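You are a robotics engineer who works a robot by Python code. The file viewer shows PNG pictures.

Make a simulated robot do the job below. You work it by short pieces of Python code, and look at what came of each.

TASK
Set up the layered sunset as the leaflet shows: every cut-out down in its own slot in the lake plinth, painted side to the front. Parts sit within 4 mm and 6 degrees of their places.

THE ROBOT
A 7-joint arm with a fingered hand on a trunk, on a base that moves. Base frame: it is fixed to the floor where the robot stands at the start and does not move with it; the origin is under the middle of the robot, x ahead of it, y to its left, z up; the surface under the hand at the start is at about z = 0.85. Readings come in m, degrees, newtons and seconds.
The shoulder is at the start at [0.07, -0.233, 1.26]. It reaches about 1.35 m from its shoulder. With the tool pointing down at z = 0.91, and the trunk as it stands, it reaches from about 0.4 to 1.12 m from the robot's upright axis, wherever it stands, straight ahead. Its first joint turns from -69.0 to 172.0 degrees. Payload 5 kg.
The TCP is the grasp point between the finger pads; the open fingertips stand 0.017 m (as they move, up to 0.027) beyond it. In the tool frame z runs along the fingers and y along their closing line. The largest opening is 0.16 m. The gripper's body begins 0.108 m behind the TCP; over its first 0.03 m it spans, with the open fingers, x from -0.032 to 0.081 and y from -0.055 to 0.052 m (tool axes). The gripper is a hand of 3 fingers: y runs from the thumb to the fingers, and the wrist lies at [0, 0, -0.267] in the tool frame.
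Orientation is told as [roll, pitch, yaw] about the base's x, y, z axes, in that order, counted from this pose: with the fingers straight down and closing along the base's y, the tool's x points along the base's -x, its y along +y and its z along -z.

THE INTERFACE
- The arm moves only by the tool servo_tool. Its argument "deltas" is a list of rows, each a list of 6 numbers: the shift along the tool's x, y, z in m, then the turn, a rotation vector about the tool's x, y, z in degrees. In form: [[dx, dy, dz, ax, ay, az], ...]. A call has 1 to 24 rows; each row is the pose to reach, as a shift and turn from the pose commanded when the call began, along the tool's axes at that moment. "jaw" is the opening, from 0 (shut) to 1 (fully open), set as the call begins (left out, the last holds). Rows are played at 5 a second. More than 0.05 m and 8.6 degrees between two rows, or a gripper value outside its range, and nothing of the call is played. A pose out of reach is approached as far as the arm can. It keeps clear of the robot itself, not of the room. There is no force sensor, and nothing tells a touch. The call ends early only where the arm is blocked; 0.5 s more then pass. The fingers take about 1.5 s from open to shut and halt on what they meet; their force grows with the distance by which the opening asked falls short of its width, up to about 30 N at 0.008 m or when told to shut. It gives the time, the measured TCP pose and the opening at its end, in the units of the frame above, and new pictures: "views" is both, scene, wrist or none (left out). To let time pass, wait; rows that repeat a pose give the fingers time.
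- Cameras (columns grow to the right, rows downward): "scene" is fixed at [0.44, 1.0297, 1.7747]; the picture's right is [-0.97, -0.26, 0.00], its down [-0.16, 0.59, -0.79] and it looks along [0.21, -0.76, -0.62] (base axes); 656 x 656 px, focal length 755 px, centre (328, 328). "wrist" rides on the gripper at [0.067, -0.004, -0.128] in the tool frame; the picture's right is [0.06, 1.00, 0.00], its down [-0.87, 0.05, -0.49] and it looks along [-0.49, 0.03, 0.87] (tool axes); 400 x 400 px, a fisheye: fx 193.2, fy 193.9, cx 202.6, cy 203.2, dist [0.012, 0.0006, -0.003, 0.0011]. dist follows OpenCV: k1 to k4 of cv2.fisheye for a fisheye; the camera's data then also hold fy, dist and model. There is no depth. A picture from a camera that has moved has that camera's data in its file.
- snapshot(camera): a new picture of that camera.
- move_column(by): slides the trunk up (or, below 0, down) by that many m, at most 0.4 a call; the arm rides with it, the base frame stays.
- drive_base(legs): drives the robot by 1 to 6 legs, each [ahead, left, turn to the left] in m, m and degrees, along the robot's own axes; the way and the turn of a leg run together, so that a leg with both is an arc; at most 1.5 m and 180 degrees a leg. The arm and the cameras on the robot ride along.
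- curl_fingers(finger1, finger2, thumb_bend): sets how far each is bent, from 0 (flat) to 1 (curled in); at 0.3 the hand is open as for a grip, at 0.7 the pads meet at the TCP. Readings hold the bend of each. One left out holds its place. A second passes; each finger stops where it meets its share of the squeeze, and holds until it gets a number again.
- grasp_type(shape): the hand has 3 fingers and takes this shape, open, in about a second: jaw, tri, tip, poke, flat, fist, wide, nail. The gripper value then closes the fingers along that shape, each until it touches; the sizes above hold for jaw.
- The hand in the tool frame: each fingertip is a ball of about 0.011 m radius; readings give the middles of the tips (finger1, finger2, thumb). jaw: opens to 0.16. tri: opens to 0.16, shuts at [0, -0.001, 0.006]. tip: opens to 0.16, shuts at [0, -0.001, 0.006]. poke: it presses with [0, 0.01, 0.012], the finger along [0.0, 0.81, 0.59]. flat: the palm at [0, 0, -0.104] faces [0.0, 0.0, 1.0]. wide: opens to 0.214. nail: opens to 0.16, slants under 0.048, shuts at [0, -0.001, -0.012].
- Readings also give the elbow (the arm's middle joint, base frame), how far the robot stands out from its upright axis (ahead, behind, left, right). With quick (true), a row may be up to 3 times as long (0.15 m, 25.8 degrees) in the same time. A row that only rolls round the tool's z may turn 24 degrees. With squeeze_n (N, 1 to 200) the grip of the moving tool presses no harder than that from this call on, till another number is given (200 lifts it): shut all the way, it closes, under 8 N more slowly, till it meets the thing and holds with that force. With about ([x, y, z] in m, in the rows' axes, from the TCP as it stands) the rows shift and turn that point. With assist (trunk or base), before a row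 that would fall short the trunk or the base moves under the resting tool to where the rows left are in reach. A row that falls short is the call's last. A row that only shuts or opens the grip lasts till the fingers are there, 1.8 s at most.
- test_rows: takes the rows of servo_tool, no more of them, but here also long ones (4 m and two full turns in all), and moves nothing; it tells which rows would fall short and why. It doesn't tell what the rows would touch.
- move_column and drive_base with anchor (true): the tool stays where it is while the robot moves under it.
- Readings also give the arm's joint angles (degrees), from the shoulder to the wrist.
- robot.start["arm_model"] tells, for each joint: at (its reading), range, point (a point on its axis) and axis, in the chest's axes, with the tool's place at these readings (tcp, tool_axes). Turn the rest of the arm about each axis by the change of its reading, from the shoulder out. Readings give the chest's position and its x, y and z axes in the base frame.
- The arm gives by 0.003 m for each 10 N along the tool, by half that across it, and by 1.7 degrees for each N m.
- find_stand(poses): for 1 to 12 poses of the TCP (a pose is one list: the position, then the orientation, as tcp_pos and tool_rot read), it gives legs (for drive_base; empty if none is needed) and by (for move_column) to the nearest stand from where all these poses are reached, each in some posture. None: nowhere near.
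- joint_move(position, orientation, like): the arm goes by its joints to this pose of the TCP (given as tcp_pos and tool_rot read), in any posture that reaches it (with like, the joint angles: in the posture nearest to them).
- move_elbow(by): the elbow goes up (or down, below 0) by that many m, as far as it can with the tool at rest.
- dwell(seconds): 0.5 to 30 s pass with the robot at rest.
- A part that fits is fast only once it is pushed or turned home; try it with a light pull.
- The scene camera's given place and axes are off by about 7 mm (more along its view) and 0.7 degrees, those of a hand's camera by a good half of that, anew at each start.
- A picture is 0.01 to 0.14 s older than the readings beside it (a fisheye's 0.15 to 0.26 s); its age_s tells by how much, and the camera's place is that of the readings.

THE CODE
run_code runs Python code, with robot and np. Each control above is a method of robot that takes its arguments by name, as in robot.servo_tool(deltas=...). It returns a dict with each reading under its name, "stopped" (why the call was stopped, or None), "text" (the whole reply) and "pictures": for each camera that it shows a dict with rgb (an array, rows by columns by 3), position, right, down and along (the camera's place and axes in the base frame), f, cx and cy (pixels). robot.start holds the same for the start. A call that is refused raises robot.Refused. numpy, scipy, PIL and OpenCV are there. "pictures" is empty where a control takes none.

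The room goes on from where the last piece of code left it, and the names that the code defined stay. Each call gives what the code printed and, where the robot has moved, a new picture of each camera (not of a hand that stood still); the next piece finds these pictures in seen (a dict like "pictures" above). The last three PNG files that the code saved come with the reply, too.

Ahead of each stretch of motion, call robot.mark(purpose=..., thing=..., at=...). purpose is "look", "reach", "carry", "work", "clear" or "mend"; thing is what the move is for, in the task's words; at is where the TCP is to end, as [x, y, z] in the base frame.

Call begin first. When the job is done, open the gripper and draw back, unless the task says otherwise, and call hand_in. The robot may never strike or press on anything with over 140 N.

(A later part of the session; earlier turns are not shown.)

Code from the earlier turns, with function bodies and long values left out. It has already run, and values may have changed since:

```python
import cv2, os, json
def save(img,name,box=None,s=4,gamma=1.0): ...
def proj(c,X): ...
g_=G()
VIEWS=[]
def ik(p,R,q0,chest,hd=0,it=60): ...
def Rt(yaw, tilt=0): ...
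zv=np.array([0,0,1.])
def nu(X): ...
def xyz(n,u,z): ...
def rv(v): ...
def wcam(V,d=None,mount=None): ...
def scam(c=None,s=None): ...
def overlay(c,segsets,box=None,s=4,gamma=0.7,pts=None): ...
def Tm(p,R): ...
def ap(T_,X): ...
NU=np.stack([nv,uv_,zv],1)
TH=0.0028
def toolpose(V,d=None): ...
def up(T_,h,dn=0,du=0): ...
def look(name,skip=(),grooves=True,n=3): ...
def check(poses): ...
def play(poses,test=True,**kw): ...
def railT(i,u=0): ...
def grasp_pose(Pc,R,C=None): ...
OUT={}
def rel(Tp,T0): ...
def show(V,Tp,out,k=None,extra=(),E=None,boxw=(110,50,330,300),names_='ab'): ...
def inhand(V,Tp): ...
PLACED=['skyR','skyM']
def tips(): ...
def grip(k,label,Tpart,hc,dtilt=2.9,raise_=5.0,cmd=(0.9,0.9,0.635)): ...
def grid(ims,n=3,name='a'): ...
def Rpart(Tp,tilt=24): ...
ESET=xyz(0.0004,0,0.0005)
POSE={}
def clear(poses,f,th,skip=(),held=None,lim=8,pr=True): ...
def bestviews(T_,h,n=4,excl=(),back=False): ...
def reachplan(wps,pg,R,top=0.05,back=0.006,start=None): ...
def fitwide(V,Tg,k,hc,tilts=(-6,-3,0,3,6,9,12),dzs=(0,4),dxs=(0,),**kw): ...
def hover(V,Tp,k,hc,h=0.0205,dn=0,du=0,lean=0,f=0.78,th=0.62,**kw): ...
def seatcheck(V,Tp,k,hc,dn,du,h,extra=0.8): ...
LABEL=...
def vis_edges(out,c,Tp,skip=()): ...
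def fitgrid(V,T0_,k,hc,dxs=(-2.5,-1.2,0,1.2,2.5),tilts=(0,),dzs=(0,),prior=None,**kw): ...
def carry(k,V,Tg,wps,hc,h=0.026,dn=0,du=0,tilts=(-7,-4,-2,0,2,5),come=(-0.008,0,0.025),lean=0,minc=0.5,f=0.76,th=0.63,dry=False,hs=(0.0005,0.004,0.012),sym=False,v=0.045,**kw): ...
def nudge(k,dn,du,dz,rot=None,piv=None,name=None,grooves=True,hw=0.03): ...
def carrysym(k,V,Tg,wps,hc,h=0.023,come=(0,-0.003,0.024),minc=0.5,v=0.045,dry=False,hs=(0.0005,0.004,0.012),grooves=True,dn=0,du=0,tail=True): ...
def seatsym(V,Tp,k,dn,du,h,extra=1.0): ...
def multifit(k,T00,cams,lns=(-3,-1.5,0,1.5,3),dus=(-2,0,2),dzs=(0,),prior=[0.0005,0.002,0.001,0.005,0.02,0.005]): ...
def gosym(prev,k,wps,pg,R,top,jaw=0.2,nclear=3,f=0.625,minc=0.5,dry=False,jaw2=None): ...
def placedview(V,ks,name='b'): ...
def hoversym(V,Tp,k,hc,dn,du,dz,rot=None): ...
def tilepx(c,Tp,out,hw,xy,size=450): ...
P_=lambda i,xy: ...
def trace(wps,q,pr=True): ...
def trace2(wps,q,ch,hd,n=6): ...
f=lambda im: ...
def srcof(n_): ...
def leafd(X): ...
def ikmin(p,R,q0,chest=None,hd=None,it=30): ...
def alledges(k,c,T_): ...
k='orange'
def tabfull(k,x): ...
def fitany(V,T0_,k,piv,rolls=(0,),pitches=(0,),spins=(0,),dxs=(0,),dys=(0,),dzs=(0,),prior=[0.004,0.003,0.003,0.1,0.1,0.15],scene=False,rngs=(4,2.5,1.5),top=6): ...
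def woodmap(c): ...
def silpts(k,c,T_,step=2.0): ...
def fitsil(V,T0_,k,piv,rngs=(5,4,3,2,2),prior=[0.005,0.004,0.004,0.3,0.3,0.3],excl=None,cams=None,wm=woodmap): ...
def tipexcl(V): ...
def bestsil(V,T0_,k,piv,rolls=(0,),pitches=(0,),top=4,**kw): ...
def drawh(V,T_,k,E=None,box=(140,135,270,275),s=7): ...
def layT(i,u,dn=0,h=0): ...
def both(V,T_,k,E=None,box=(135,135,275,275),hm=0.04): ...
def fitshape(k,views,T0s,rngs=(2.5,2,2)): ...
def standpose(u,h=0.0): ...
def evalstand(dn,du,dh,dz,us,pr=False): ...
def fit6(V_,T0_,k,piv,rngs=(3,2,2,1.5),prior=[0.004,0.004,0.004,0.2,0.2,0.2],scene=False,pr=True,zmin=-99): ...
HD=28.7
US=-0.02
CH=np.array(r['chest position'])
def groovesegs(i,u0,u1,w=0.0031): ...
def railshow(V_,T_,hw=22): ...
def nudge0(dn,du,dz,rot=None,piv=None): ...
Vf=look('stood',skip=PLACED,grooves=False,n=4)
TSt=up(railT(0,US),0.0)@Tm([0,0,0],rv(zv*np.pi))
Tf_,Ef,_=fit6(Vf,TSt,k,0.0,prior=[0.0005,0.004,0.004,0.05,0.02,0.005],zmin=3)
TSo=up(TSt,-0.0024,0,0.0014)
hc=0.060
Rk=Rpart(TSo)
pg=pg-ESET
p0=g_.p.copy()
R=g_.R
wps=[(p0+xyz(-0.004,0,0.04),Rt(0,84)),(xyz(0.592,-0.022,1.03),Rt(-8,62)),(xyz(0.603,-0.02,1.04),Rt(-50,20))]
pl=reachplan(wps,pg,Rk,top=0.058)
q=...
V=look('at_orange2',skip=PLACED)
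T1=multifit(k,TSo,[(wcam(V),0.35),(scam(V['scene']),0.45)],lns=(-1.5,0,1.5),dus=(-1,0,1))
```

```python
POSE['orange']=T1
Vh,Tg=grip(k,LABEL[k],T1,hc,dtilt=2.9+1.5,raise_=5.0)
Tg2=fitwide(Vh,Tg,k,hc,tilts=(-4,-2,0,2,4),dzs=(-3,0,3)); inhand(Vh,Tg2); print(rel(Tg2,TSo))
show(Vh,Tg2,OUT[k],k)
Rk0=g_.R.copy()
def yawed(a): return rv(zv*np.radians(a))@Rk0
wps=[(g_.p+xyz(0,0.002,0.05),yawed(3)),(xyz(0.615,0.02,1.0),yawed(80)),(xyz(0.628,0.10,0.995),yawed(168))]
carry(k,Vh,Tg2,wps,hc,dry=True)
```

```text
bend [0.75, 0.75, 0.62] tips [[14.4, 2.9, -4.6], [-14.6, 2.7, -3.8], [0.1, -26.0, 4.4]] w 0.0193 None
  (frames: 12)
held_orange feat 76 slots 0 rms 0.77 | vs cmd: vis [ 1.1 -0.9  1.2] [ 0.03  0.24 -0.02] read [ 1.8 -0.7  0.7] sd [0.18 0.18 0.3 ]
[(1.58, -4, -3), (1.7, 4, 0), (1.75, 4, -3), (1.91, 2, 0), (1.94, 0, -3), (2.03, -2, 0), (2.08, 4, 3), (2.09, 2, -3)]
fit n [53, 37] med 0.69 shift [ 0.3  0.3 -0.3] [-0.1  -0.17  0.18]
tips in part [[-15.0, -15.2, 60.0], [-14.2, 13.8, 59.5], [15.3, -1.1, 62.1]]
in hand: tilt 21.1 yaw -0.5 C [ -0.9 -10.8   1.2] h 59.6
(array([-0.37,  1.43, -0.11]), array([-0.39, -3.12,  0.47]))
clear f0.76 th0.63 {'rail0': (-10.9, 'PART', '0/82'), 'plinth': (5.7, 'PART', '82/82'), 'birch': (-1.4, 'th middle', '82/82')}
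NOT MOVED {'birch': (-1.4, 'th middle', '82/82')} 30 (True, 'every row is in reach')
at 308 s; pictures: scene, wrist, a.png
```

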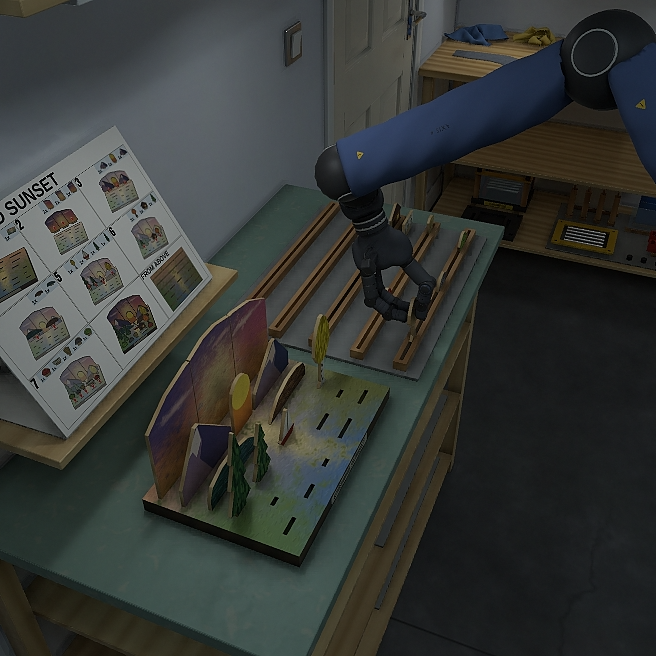

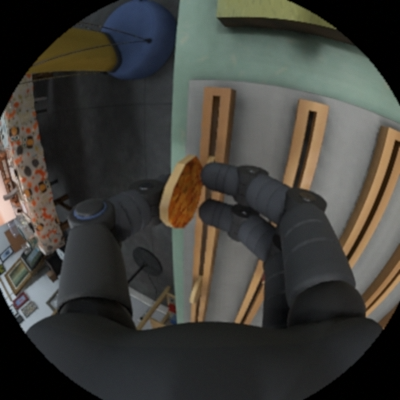

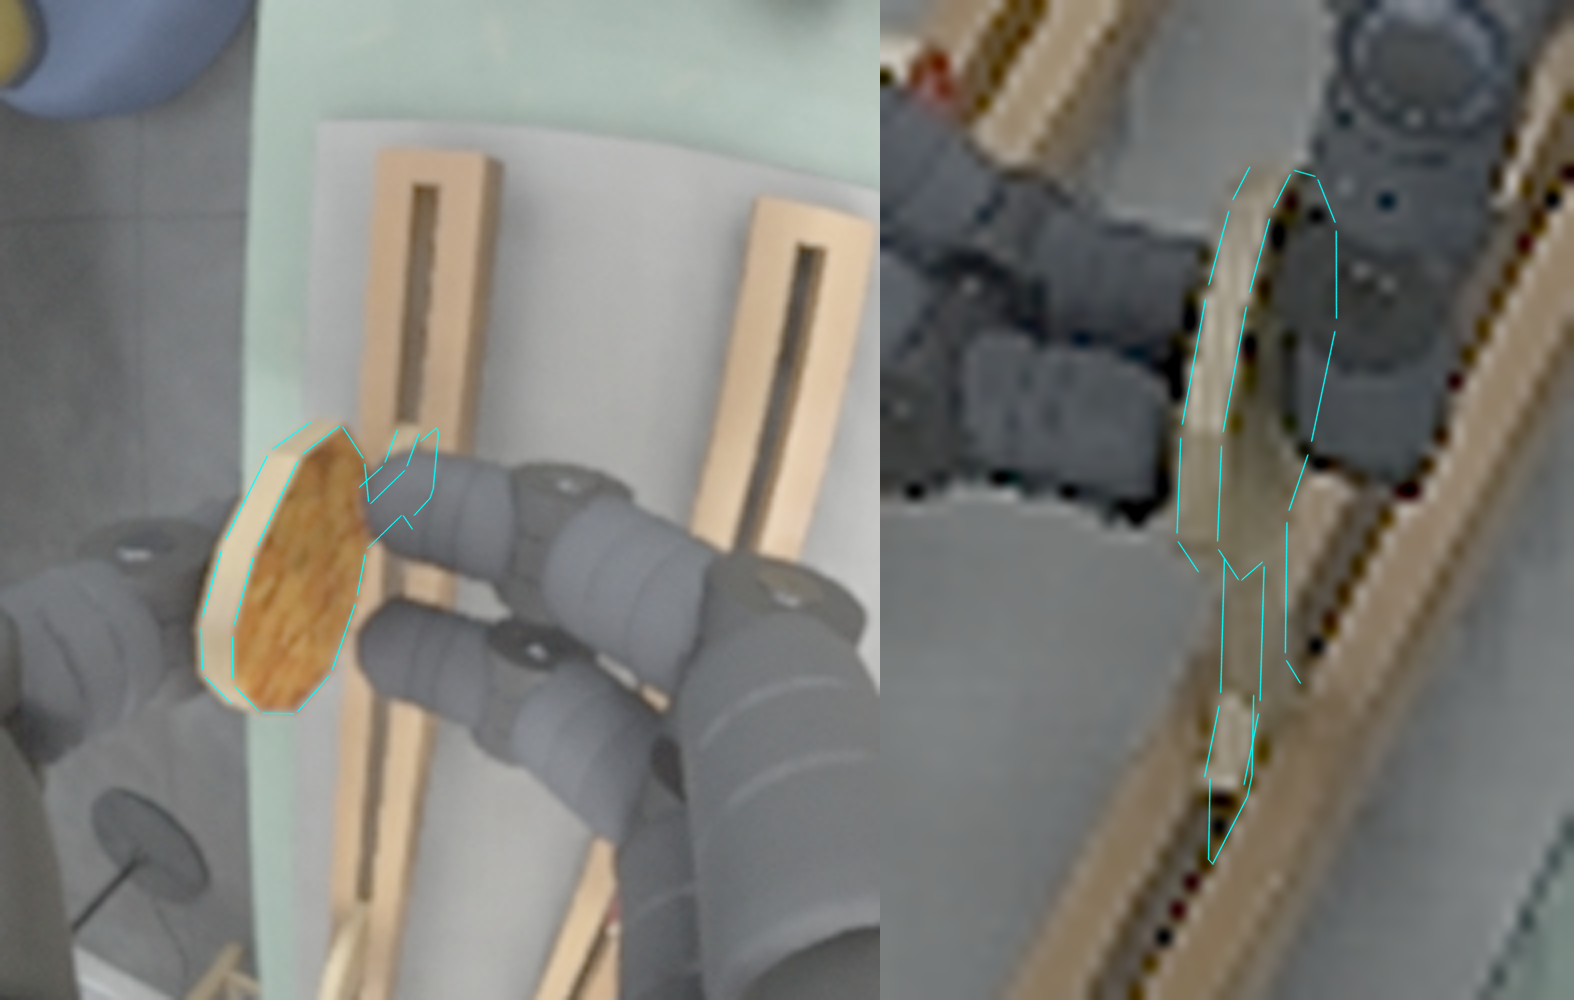

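```python
VN={v['name']:v for v in VIEWS}
print([n for n in VN if n.startswith('held')])
def tipdraw(V_,box=(130,130,290,270),s=4):
    w=wcam(V_); a=overlay(w,[],box,s,0.6); Th=Tm(*toolpose(V_))
    for t in V_['tips']:
        X=ap(Th,t); q=(proj(w,X)-box[:2]+.5)*s; r=0.011/np.linalg.norm(X-w['position'])*w['f']*s
        cv2.circle(a,(int(q[0]),int(q[1])),int(r),(0,255,255),1)
    cv2.putText(a,V_['name']+' %.1f'%(np.linalg.norm(V_['tips'][:2].mean(0)-V_['tips'][2])*1e3),(10,20),0,0.6,(255,255,0),2); return a
grid([tipdraw(VN[n]) for n in('held_orange','held_mtnA','held_mtnB','held_sun','held_teal','held_brown') if n in VN],3)
Th=Tm(*toolpose(Vh)); w=wcam(Vh); print(proj(w,ap(Tg2,[-TH,0.0138,0.0595])),proj(w,ap(Th,Vh['tips'][1])),Vh['r']['text'])
```

```text
['heldM', 'heldL', 'heldSun', 'held_mtnA', 'held_mtnB', 'held_teal', 'held_teal2', 'held_teal3', 'held_brown', 'held_birch', 'held_pineT', 'held_pineM', 'held_boat', 'held_orange0', 'held_orange1', 'held_orange2', 'held_crown', 'held_orange']
[189.27929023 208.71353847] [202.90137971 212.20912146] clock: 307.7
tcp_pos: [0.6039, -0.1063, 0.9297]
tool_rot: [-24.2, 0.0, -97.3]
gripper_width: 0.0193
shape: fingers
bend: [0.75, 0.75, 0.62]
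fingertips: [[0.0144, 0.0029, -0.0046], [-0.0146, 0.0027, -0.0038], [0.0001, -0.026, 0.0044]]
joint angles: [-28.6, 127.4, -26.7, 75.8, -66.6, 57.9, 111.3]
elbow: [0.3519, 0.0165, 1.4629]
trunk travel left (down, up): [-0.581, 0.359]
robot x, y, heading: [-0.2091, 0.5, 28.8]
stands out: [0.614, 0.28, 0.28, 1.043]
chest position: [-0.1973, 0.4942, 1.1898]
chest axes: [[0.8782, 0.4782, -0.0028], [-0.4782, 0.8782, 0.0068], [0.0057, -0.0046, 1.0]]
at 308 s; pictures: a.png
```

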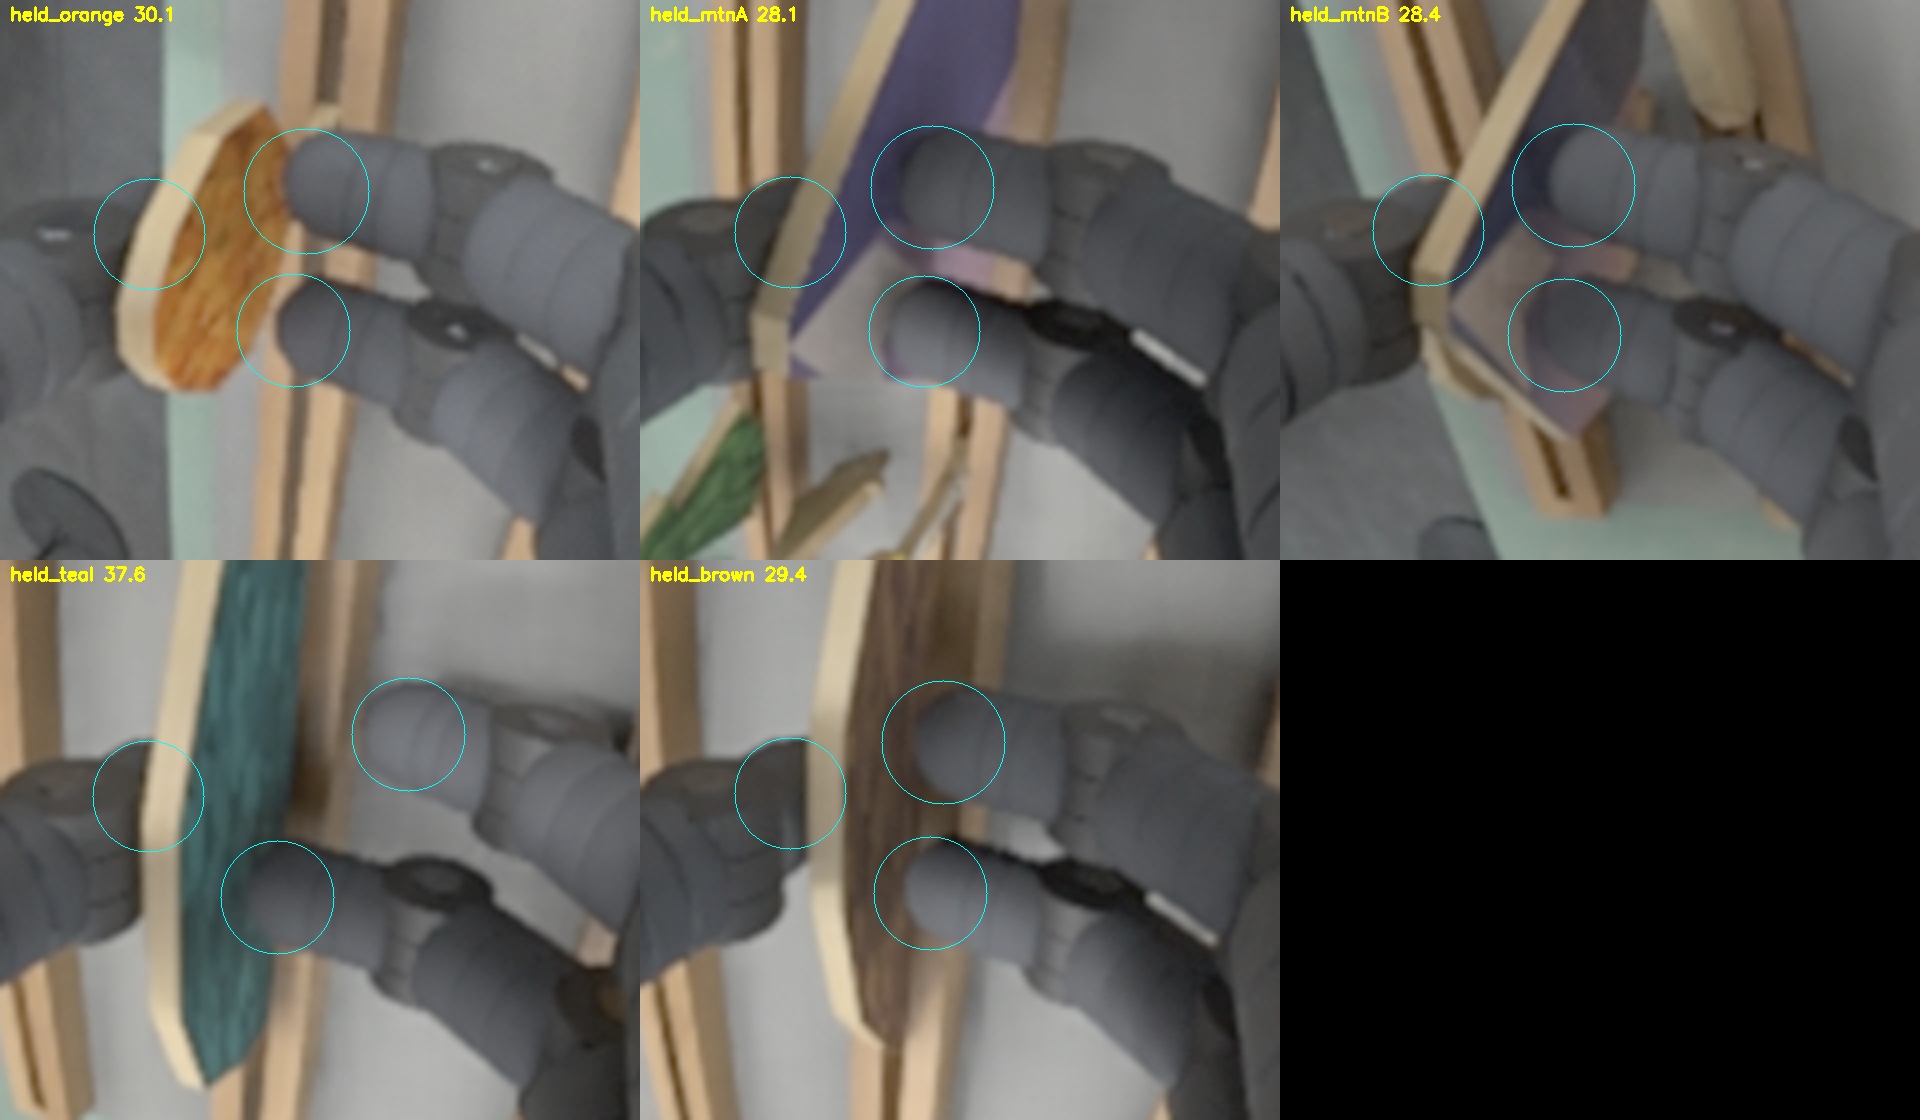

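```python
Vo,To=carry(k,Vh,Tg2,wps,hc,h=0.027,dn=-0.002,lean=-3,tilts=(-6,-3,0,3,6,9))
POSE.pop('orange',None) if Vo is not None else None
```

```text
clear f0.76 th0.63 {'rail0': (-10.9, 'PART', '0/81'), 'plinth': (6.7, 'PART', '81/81')}
t 314.7 tcp [0.6664, 0.0851, 0.9596] [-23.9, -0.3, 82.0] err mm [ 0.2 -2.5 -0.3] [-0.1  -0.01  0.09] w 0.0171 q [0.5, 130.6, -30.1, 116.5, -35.3, 3.1, -25.7]
bend [0.81, 0.81, 0.38] tips [[15.2, -9.9, -14.2], [-14.8, -9.6, -13.7], [0.3, -28.6, 7.0]]
  (frames: 12)
over_orange feat 48 slots 5 rms 0.39 | vs cmd: vis [ 1.7 -3.2  0.2] [-0.13  0.02  0.03] read [ 0.5 -2.5 -0.3] sd [0.18 0.19 0.21]
[(1.27, 6, 4), (1.28, 9, 4), (1.57, 9, 0), (1.76, 6, 0), (1.8, 12, 0), (1.82, 3, 0), (1.84, 0, 4), (1.86, 3, 4)]
fit n [47, 51] med 0.54 shift [ 0.1  0.1 -0.1] [-0.15  0.06  0.01]
tips in part [[-14.9, -16.6, 68.9], [-15.1, 13.4, 68.9], [11.9, -1.4, 60.5]]
REL (array([-5.65, -2.86, 28.65]), array([-0.81,  6.77, -0.65])) TIP [-7.58 -3.08 12.46]
in hand: tilt 30.6 yaw 0.3 C [ -1.1 -18.2   1.2] h 60.3
at 315 s; pictures: scene, wrist, a.png, b.png
```

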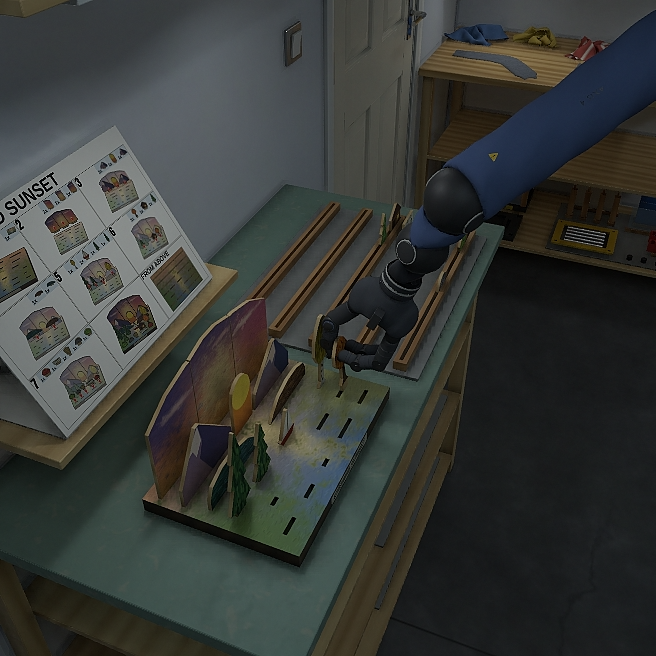

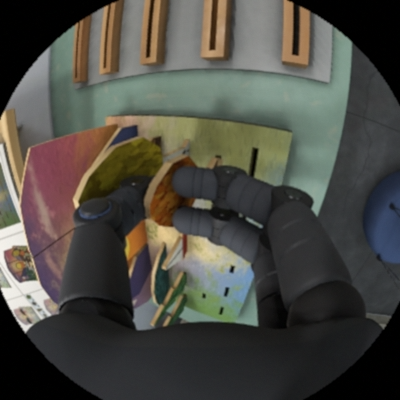

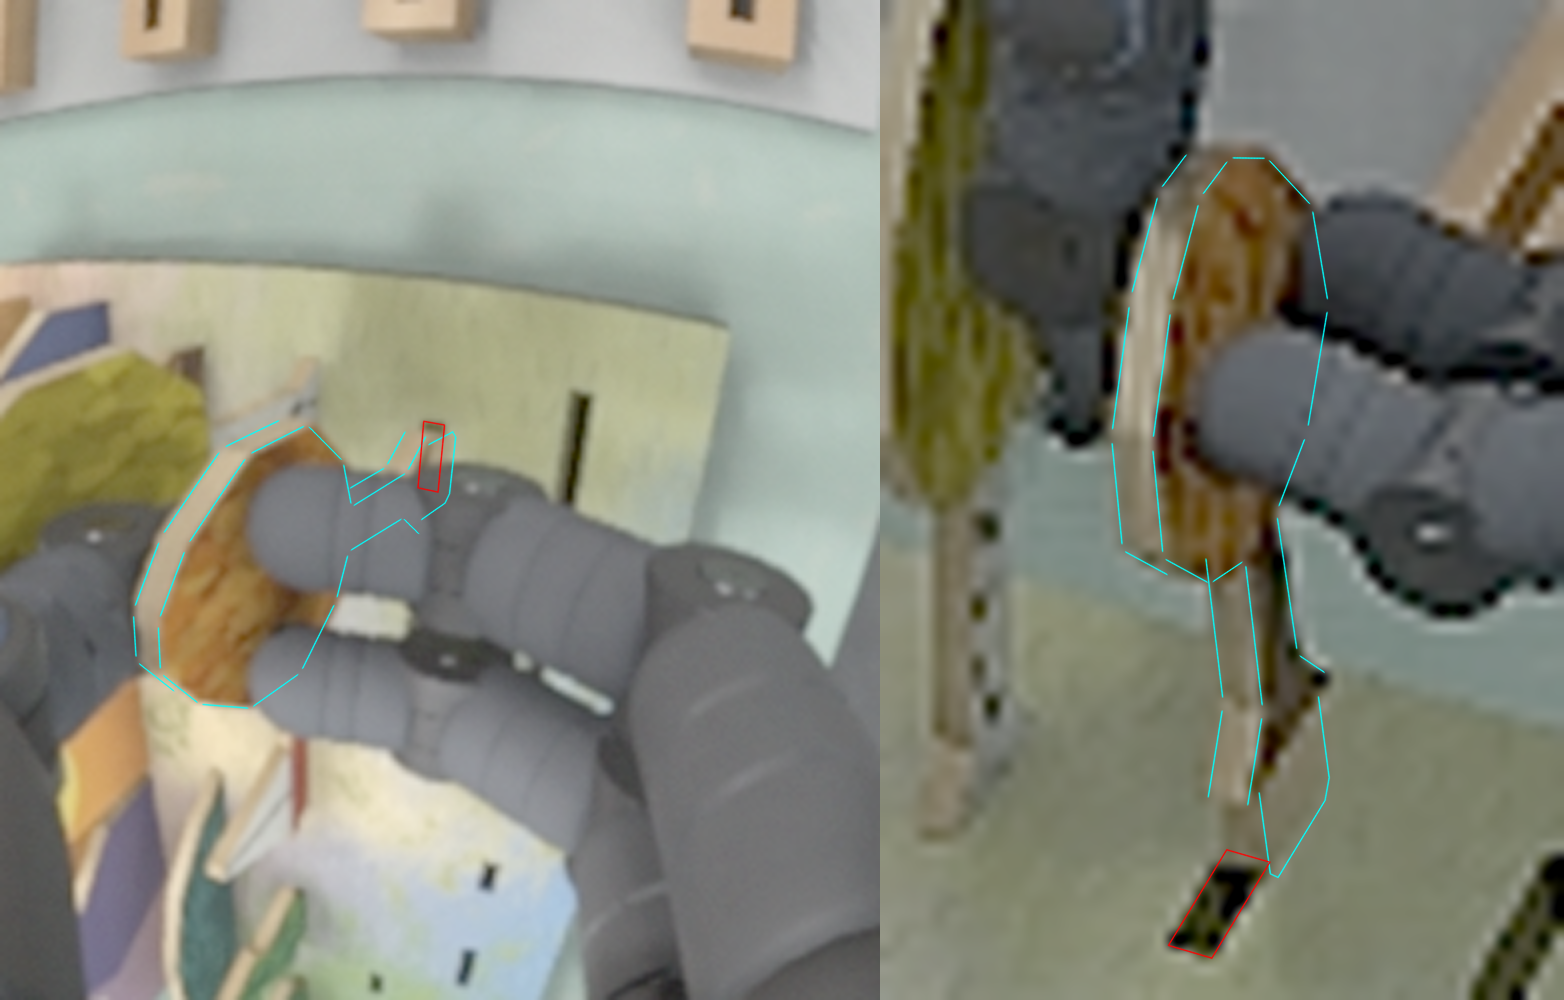

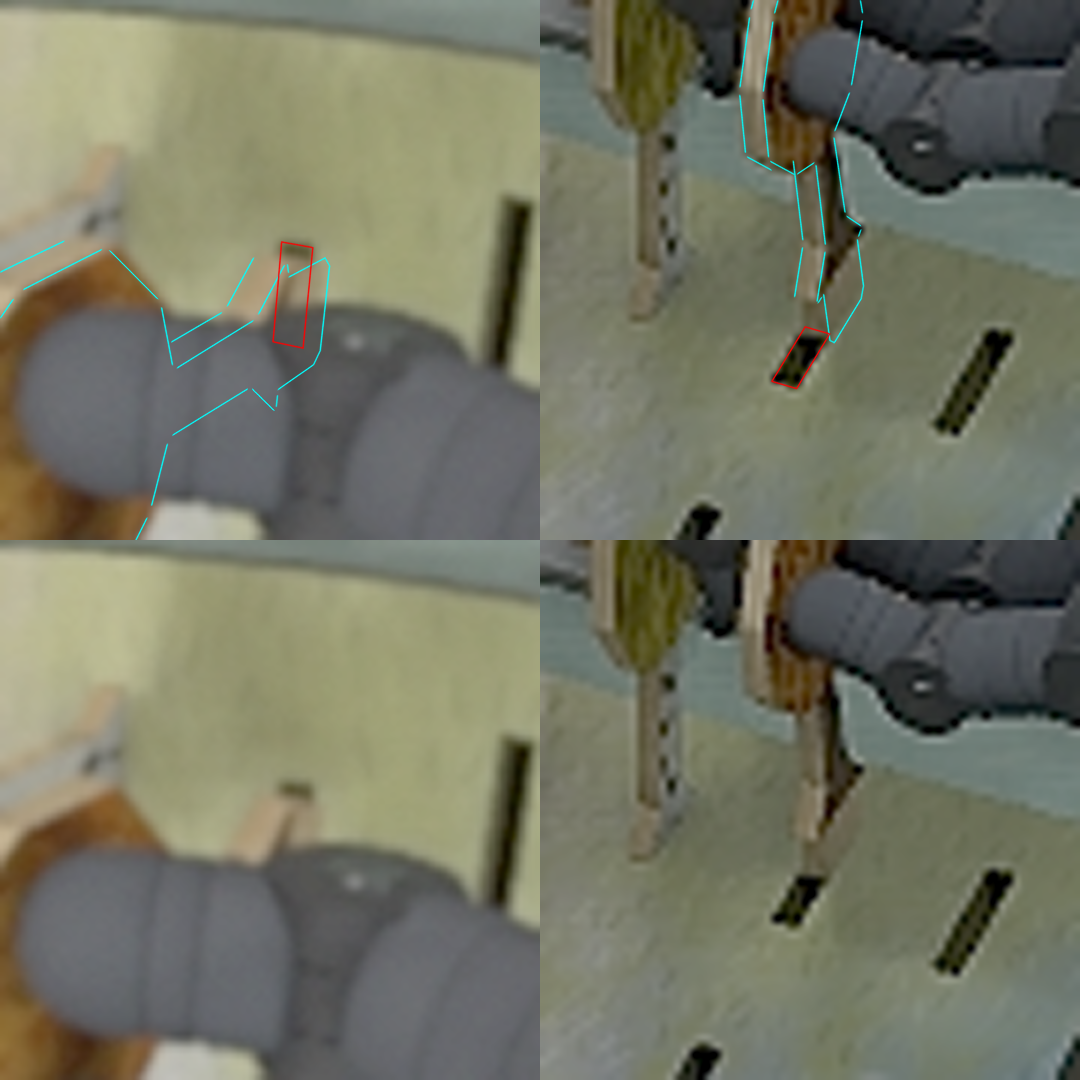

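```python
ESET=xyz(0.0012,-0.0018,0.0005)
Vo2,To2=hover(Vo,To,k,hc,h=0.0205,f=0.80,th=0.62)
```

```text
clear f0.80 th0.62 {}
t 316.2 tcp [0.6683, 0.0879, 0.949] [-30.5, -1.1, 82.5] err mm [ 2.2 -0.3 -0.8] [-0.1   0.16 -0.15] w 0.0171 q [3.2, 129.3, -33.6, 120.1, -31.1, -6.3, -26.4]
  (frames: 12)
hover_orange feat 39 slots 3 rms 0.47 | vs cmd: vis [ 3.  -0.7 -0.4] [-0.22  0.11 -0.18] read [ 2.2 -0.  -0.8] sd [0.18 0.22 0.2 ]
fit n [46, 46] med 0.66 shift [-0.8 -0.4  0.4] [0.09 0.31 0.67]
REL (array([ 0.59,  0.73, 19.95]), array([0.01, 0.41, 0.47])) TIP [0.47 0.73 3.65] prev-fit TIP [1.7  0.98 3.26]
bend [0.82, 0.81, 0.38] tips [[15.2, -9.9, -14.2], [-14.8, -9.6, -13.7], [0.3, -28.6, 7.0]]
at 316 s; pictures: scene, wrist, a.png, b.png
```

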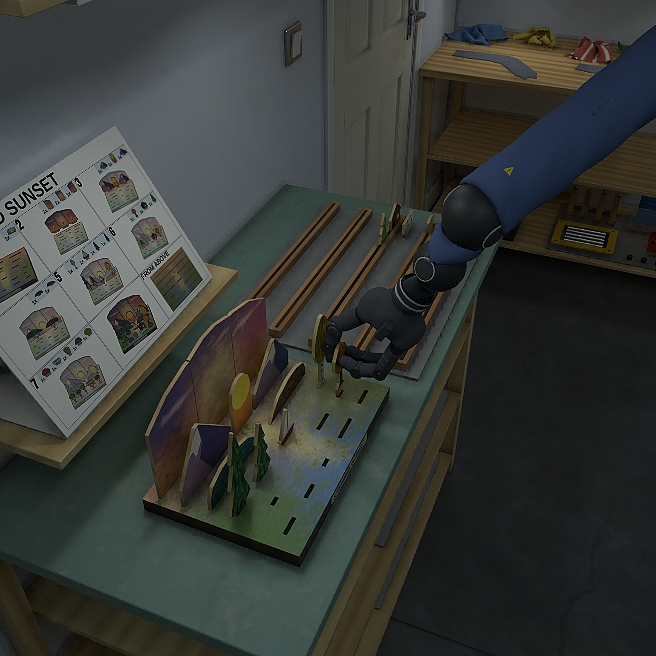

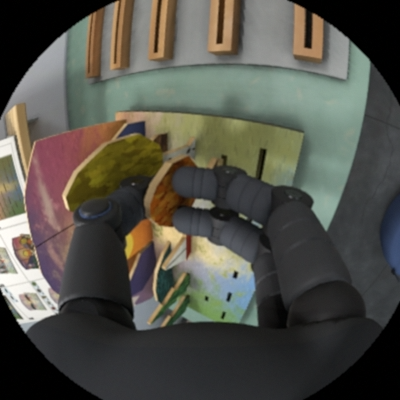

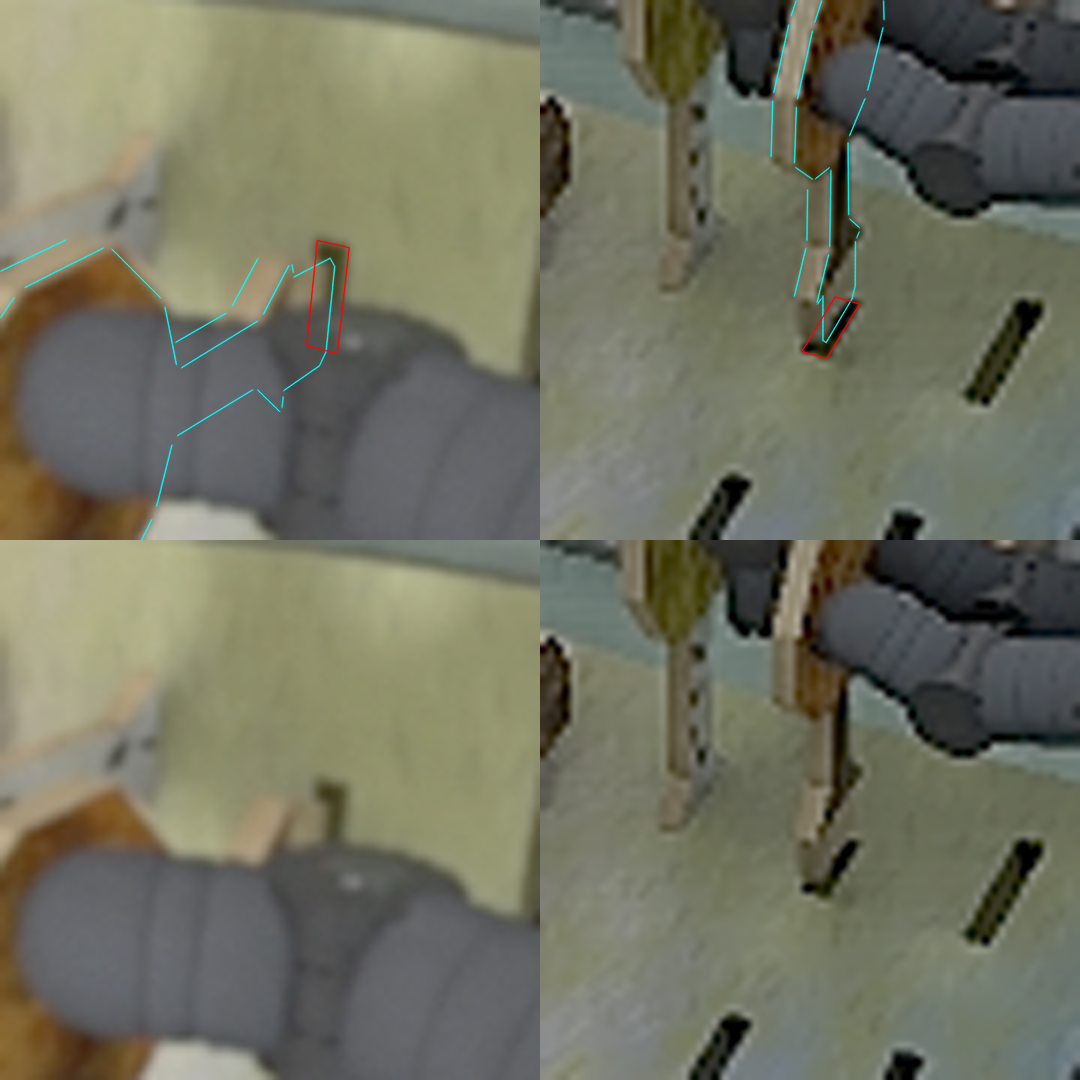

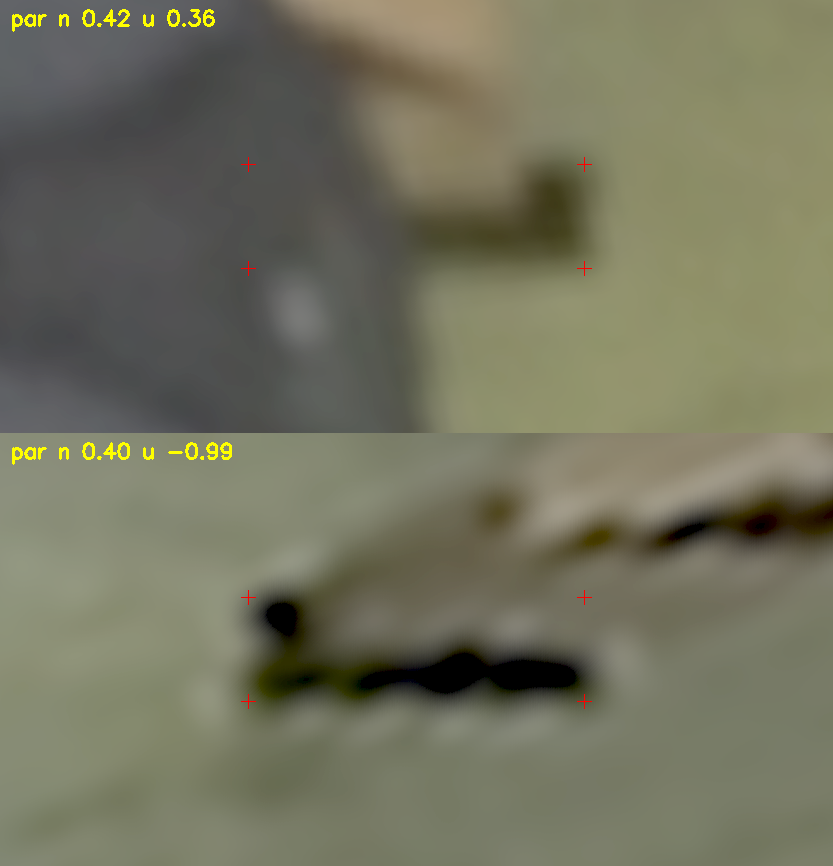

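```python
Vi,Ti=seatcheck(Vo2,To2,k,hc,-0.8,-1.1,19.9)
```

```text
t 318.0 tcp [0.6664, 0.0875, 0.928] [-30.6, -1.1, 82.4] err mm [ 1.2  0.2 -1.1] [-0.12  0.06 -0.26] w 0.0171 q [2.3, 127.7, -34.0, 120.2, -30.7, -8.3, -26.9]
  (frames: 12)
in_orange feat 32 slots 3 rms 0.38 | vs cmd: vis [2.  0.4 0.5] [-0.16  0.05 -0.19] read [ 1.2  0.4 -1.1] sd [0.15 0.21 0.2 ]
[(1.06, 0), (1.07, 4), (1.81, 8), (2.19, 12), (1.76, 16)]
REL (array([-0.34,  0.09,  0.39]), array([-0.54, -0.11,  0.04]))
bend [0.82, 0.81, 0.38] tips [[15.0, -11.3, -15.2], [-14.8, -9.6, -13.7], [0.3, -28.6, 7.0]]
at 318 s; pictures: scene, wrist, a.png, b.png
```

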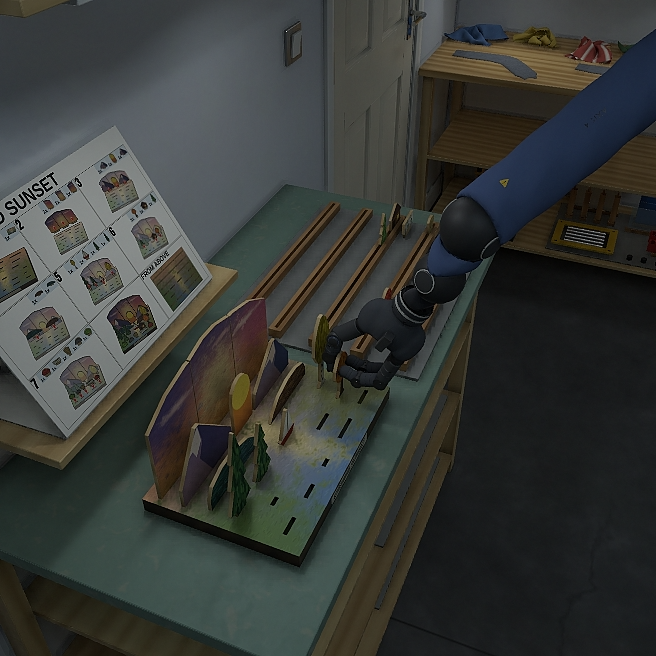

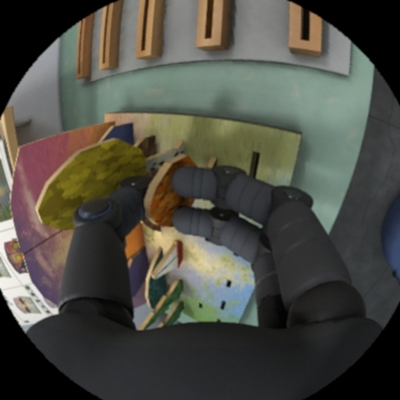

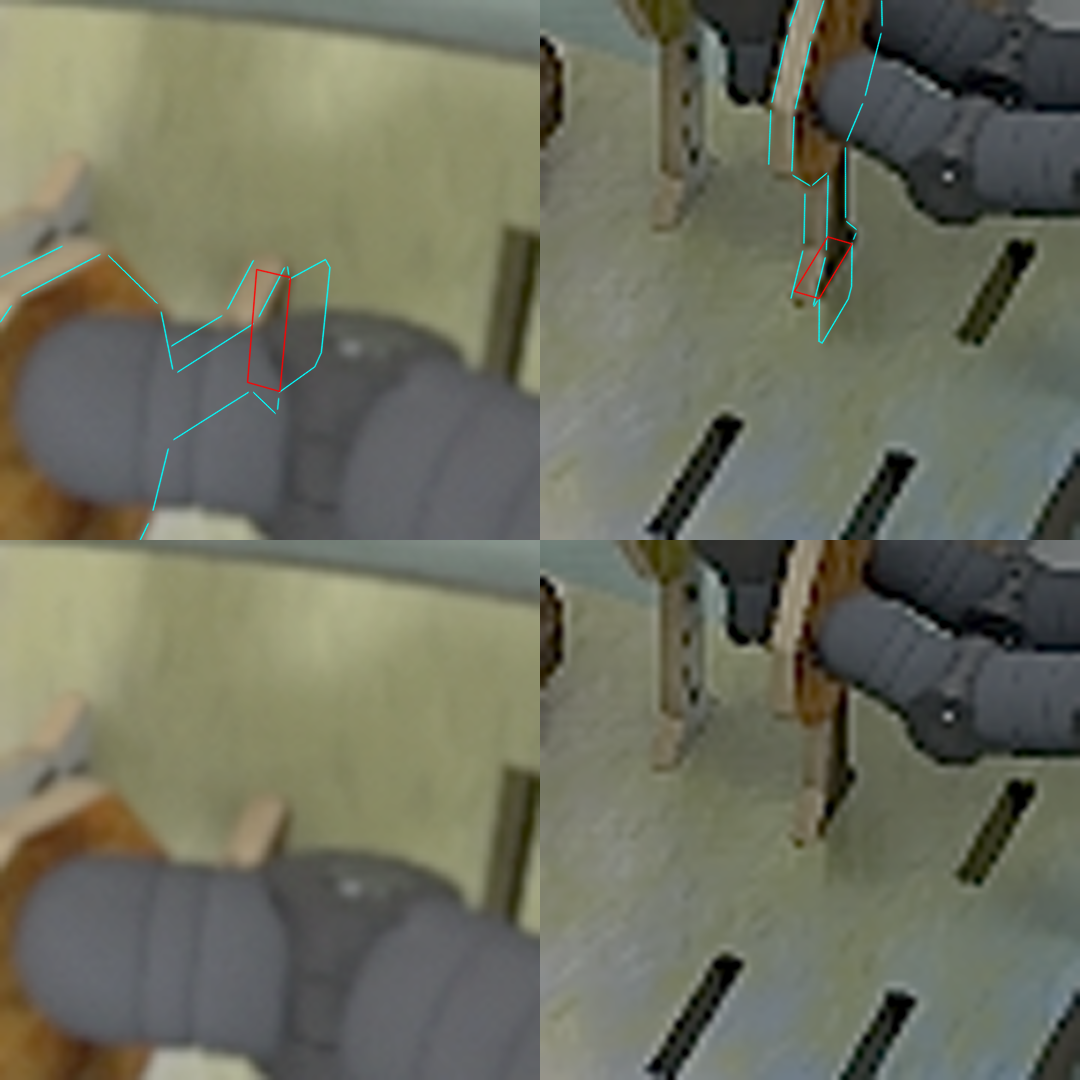

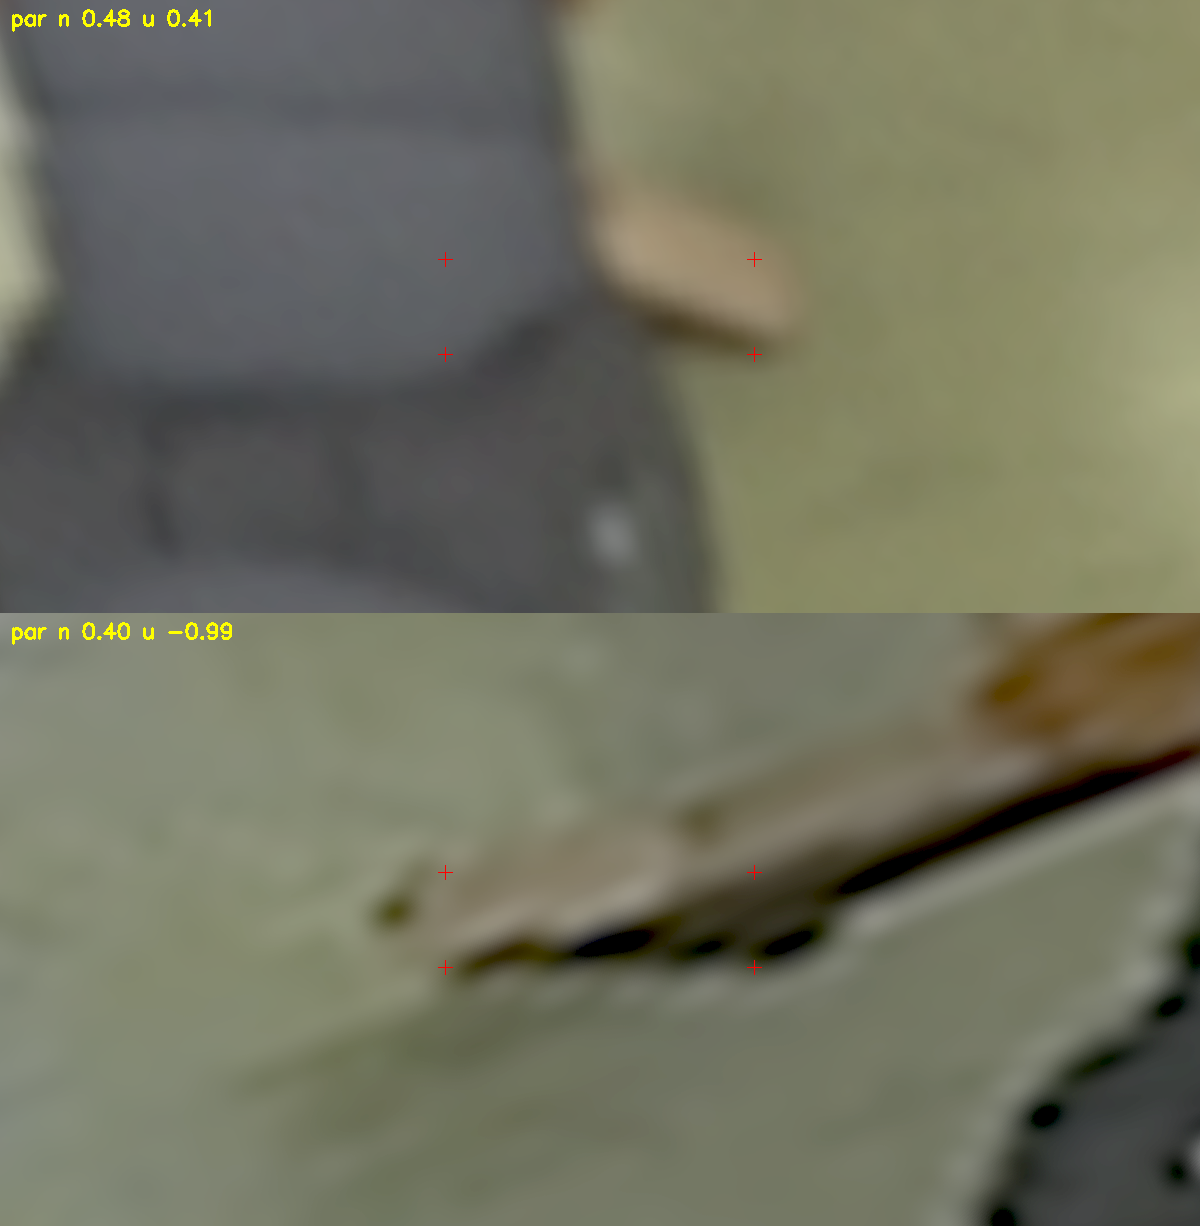

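```python
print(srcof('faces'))
VN={v['name']:v for v in VIEWS}
for kk,h in(('cabin',56),('pineS',77),('gbush',39),('rock',31),('reeds',44),('rbush',35)): print(kk,(nu(POSE[kk][:3,3])*1e3).round(1),bestviews(POSE[kk],h,n=5))
print('fence' in POSE, (nu(POSE['fence'][:3,3])*1e3).round(1) if 'fence' in POSE else None)
Tfe=Tm(xyz(0.74,-0.405,0.873),NU); print(bestviews(Tfe,30,n=8,back=True))
ims=[]
for nm in [b[0] for b in bestviews(Tfe,30,n=6,back=True)]:
    c=wcam(VN[nm]); q=np.clip(proj(c,xyz(0.745,-0.39,0.89)).astype(int),50,350); a=overlay(c,[],(q[0]-50,q[1]-50,q[0]+50,q[1]+50),6,0.6); cv2.putText(a,nm,(10,20),0,0.6,(255,255,0),2); ims.append(a)
grid(ims,3)
save(Vi['scene']['rgb'],'b.png',box=(360,190,490,270),s=12,gamma=0.6)
```

```text
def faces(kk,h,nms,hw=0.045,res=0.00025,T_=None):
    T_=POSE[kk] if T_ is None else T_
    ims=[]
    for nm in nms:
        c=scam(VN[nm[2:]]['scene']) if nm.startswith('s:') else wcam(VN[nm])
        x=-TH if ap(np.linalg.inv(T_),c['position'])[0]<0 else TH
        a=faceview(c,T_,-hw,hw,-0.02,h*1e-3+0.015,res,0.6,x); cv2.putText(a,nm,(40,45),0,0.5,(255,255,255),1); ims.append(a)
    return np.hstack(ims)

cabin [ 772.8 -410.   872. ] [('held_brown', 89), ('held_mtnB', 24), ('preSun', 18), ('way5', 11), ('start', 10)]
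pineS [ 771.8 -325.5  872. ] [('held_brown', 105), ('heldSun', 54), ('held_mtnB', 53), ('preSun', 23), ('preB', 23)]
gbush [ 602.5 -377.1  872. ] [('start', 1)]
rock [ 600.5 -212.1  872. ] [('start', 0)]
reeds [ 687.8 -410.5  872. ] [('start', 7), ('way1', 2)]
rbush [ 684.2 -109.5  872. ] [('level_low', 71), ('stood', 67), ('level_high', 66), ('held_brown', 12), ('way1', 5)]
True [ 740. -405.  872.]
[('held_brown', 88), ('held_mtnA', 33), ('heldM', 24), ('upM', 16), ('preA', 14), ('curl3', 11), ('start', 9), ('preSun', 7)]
at 318 s; pictures: a.png, b.png
```

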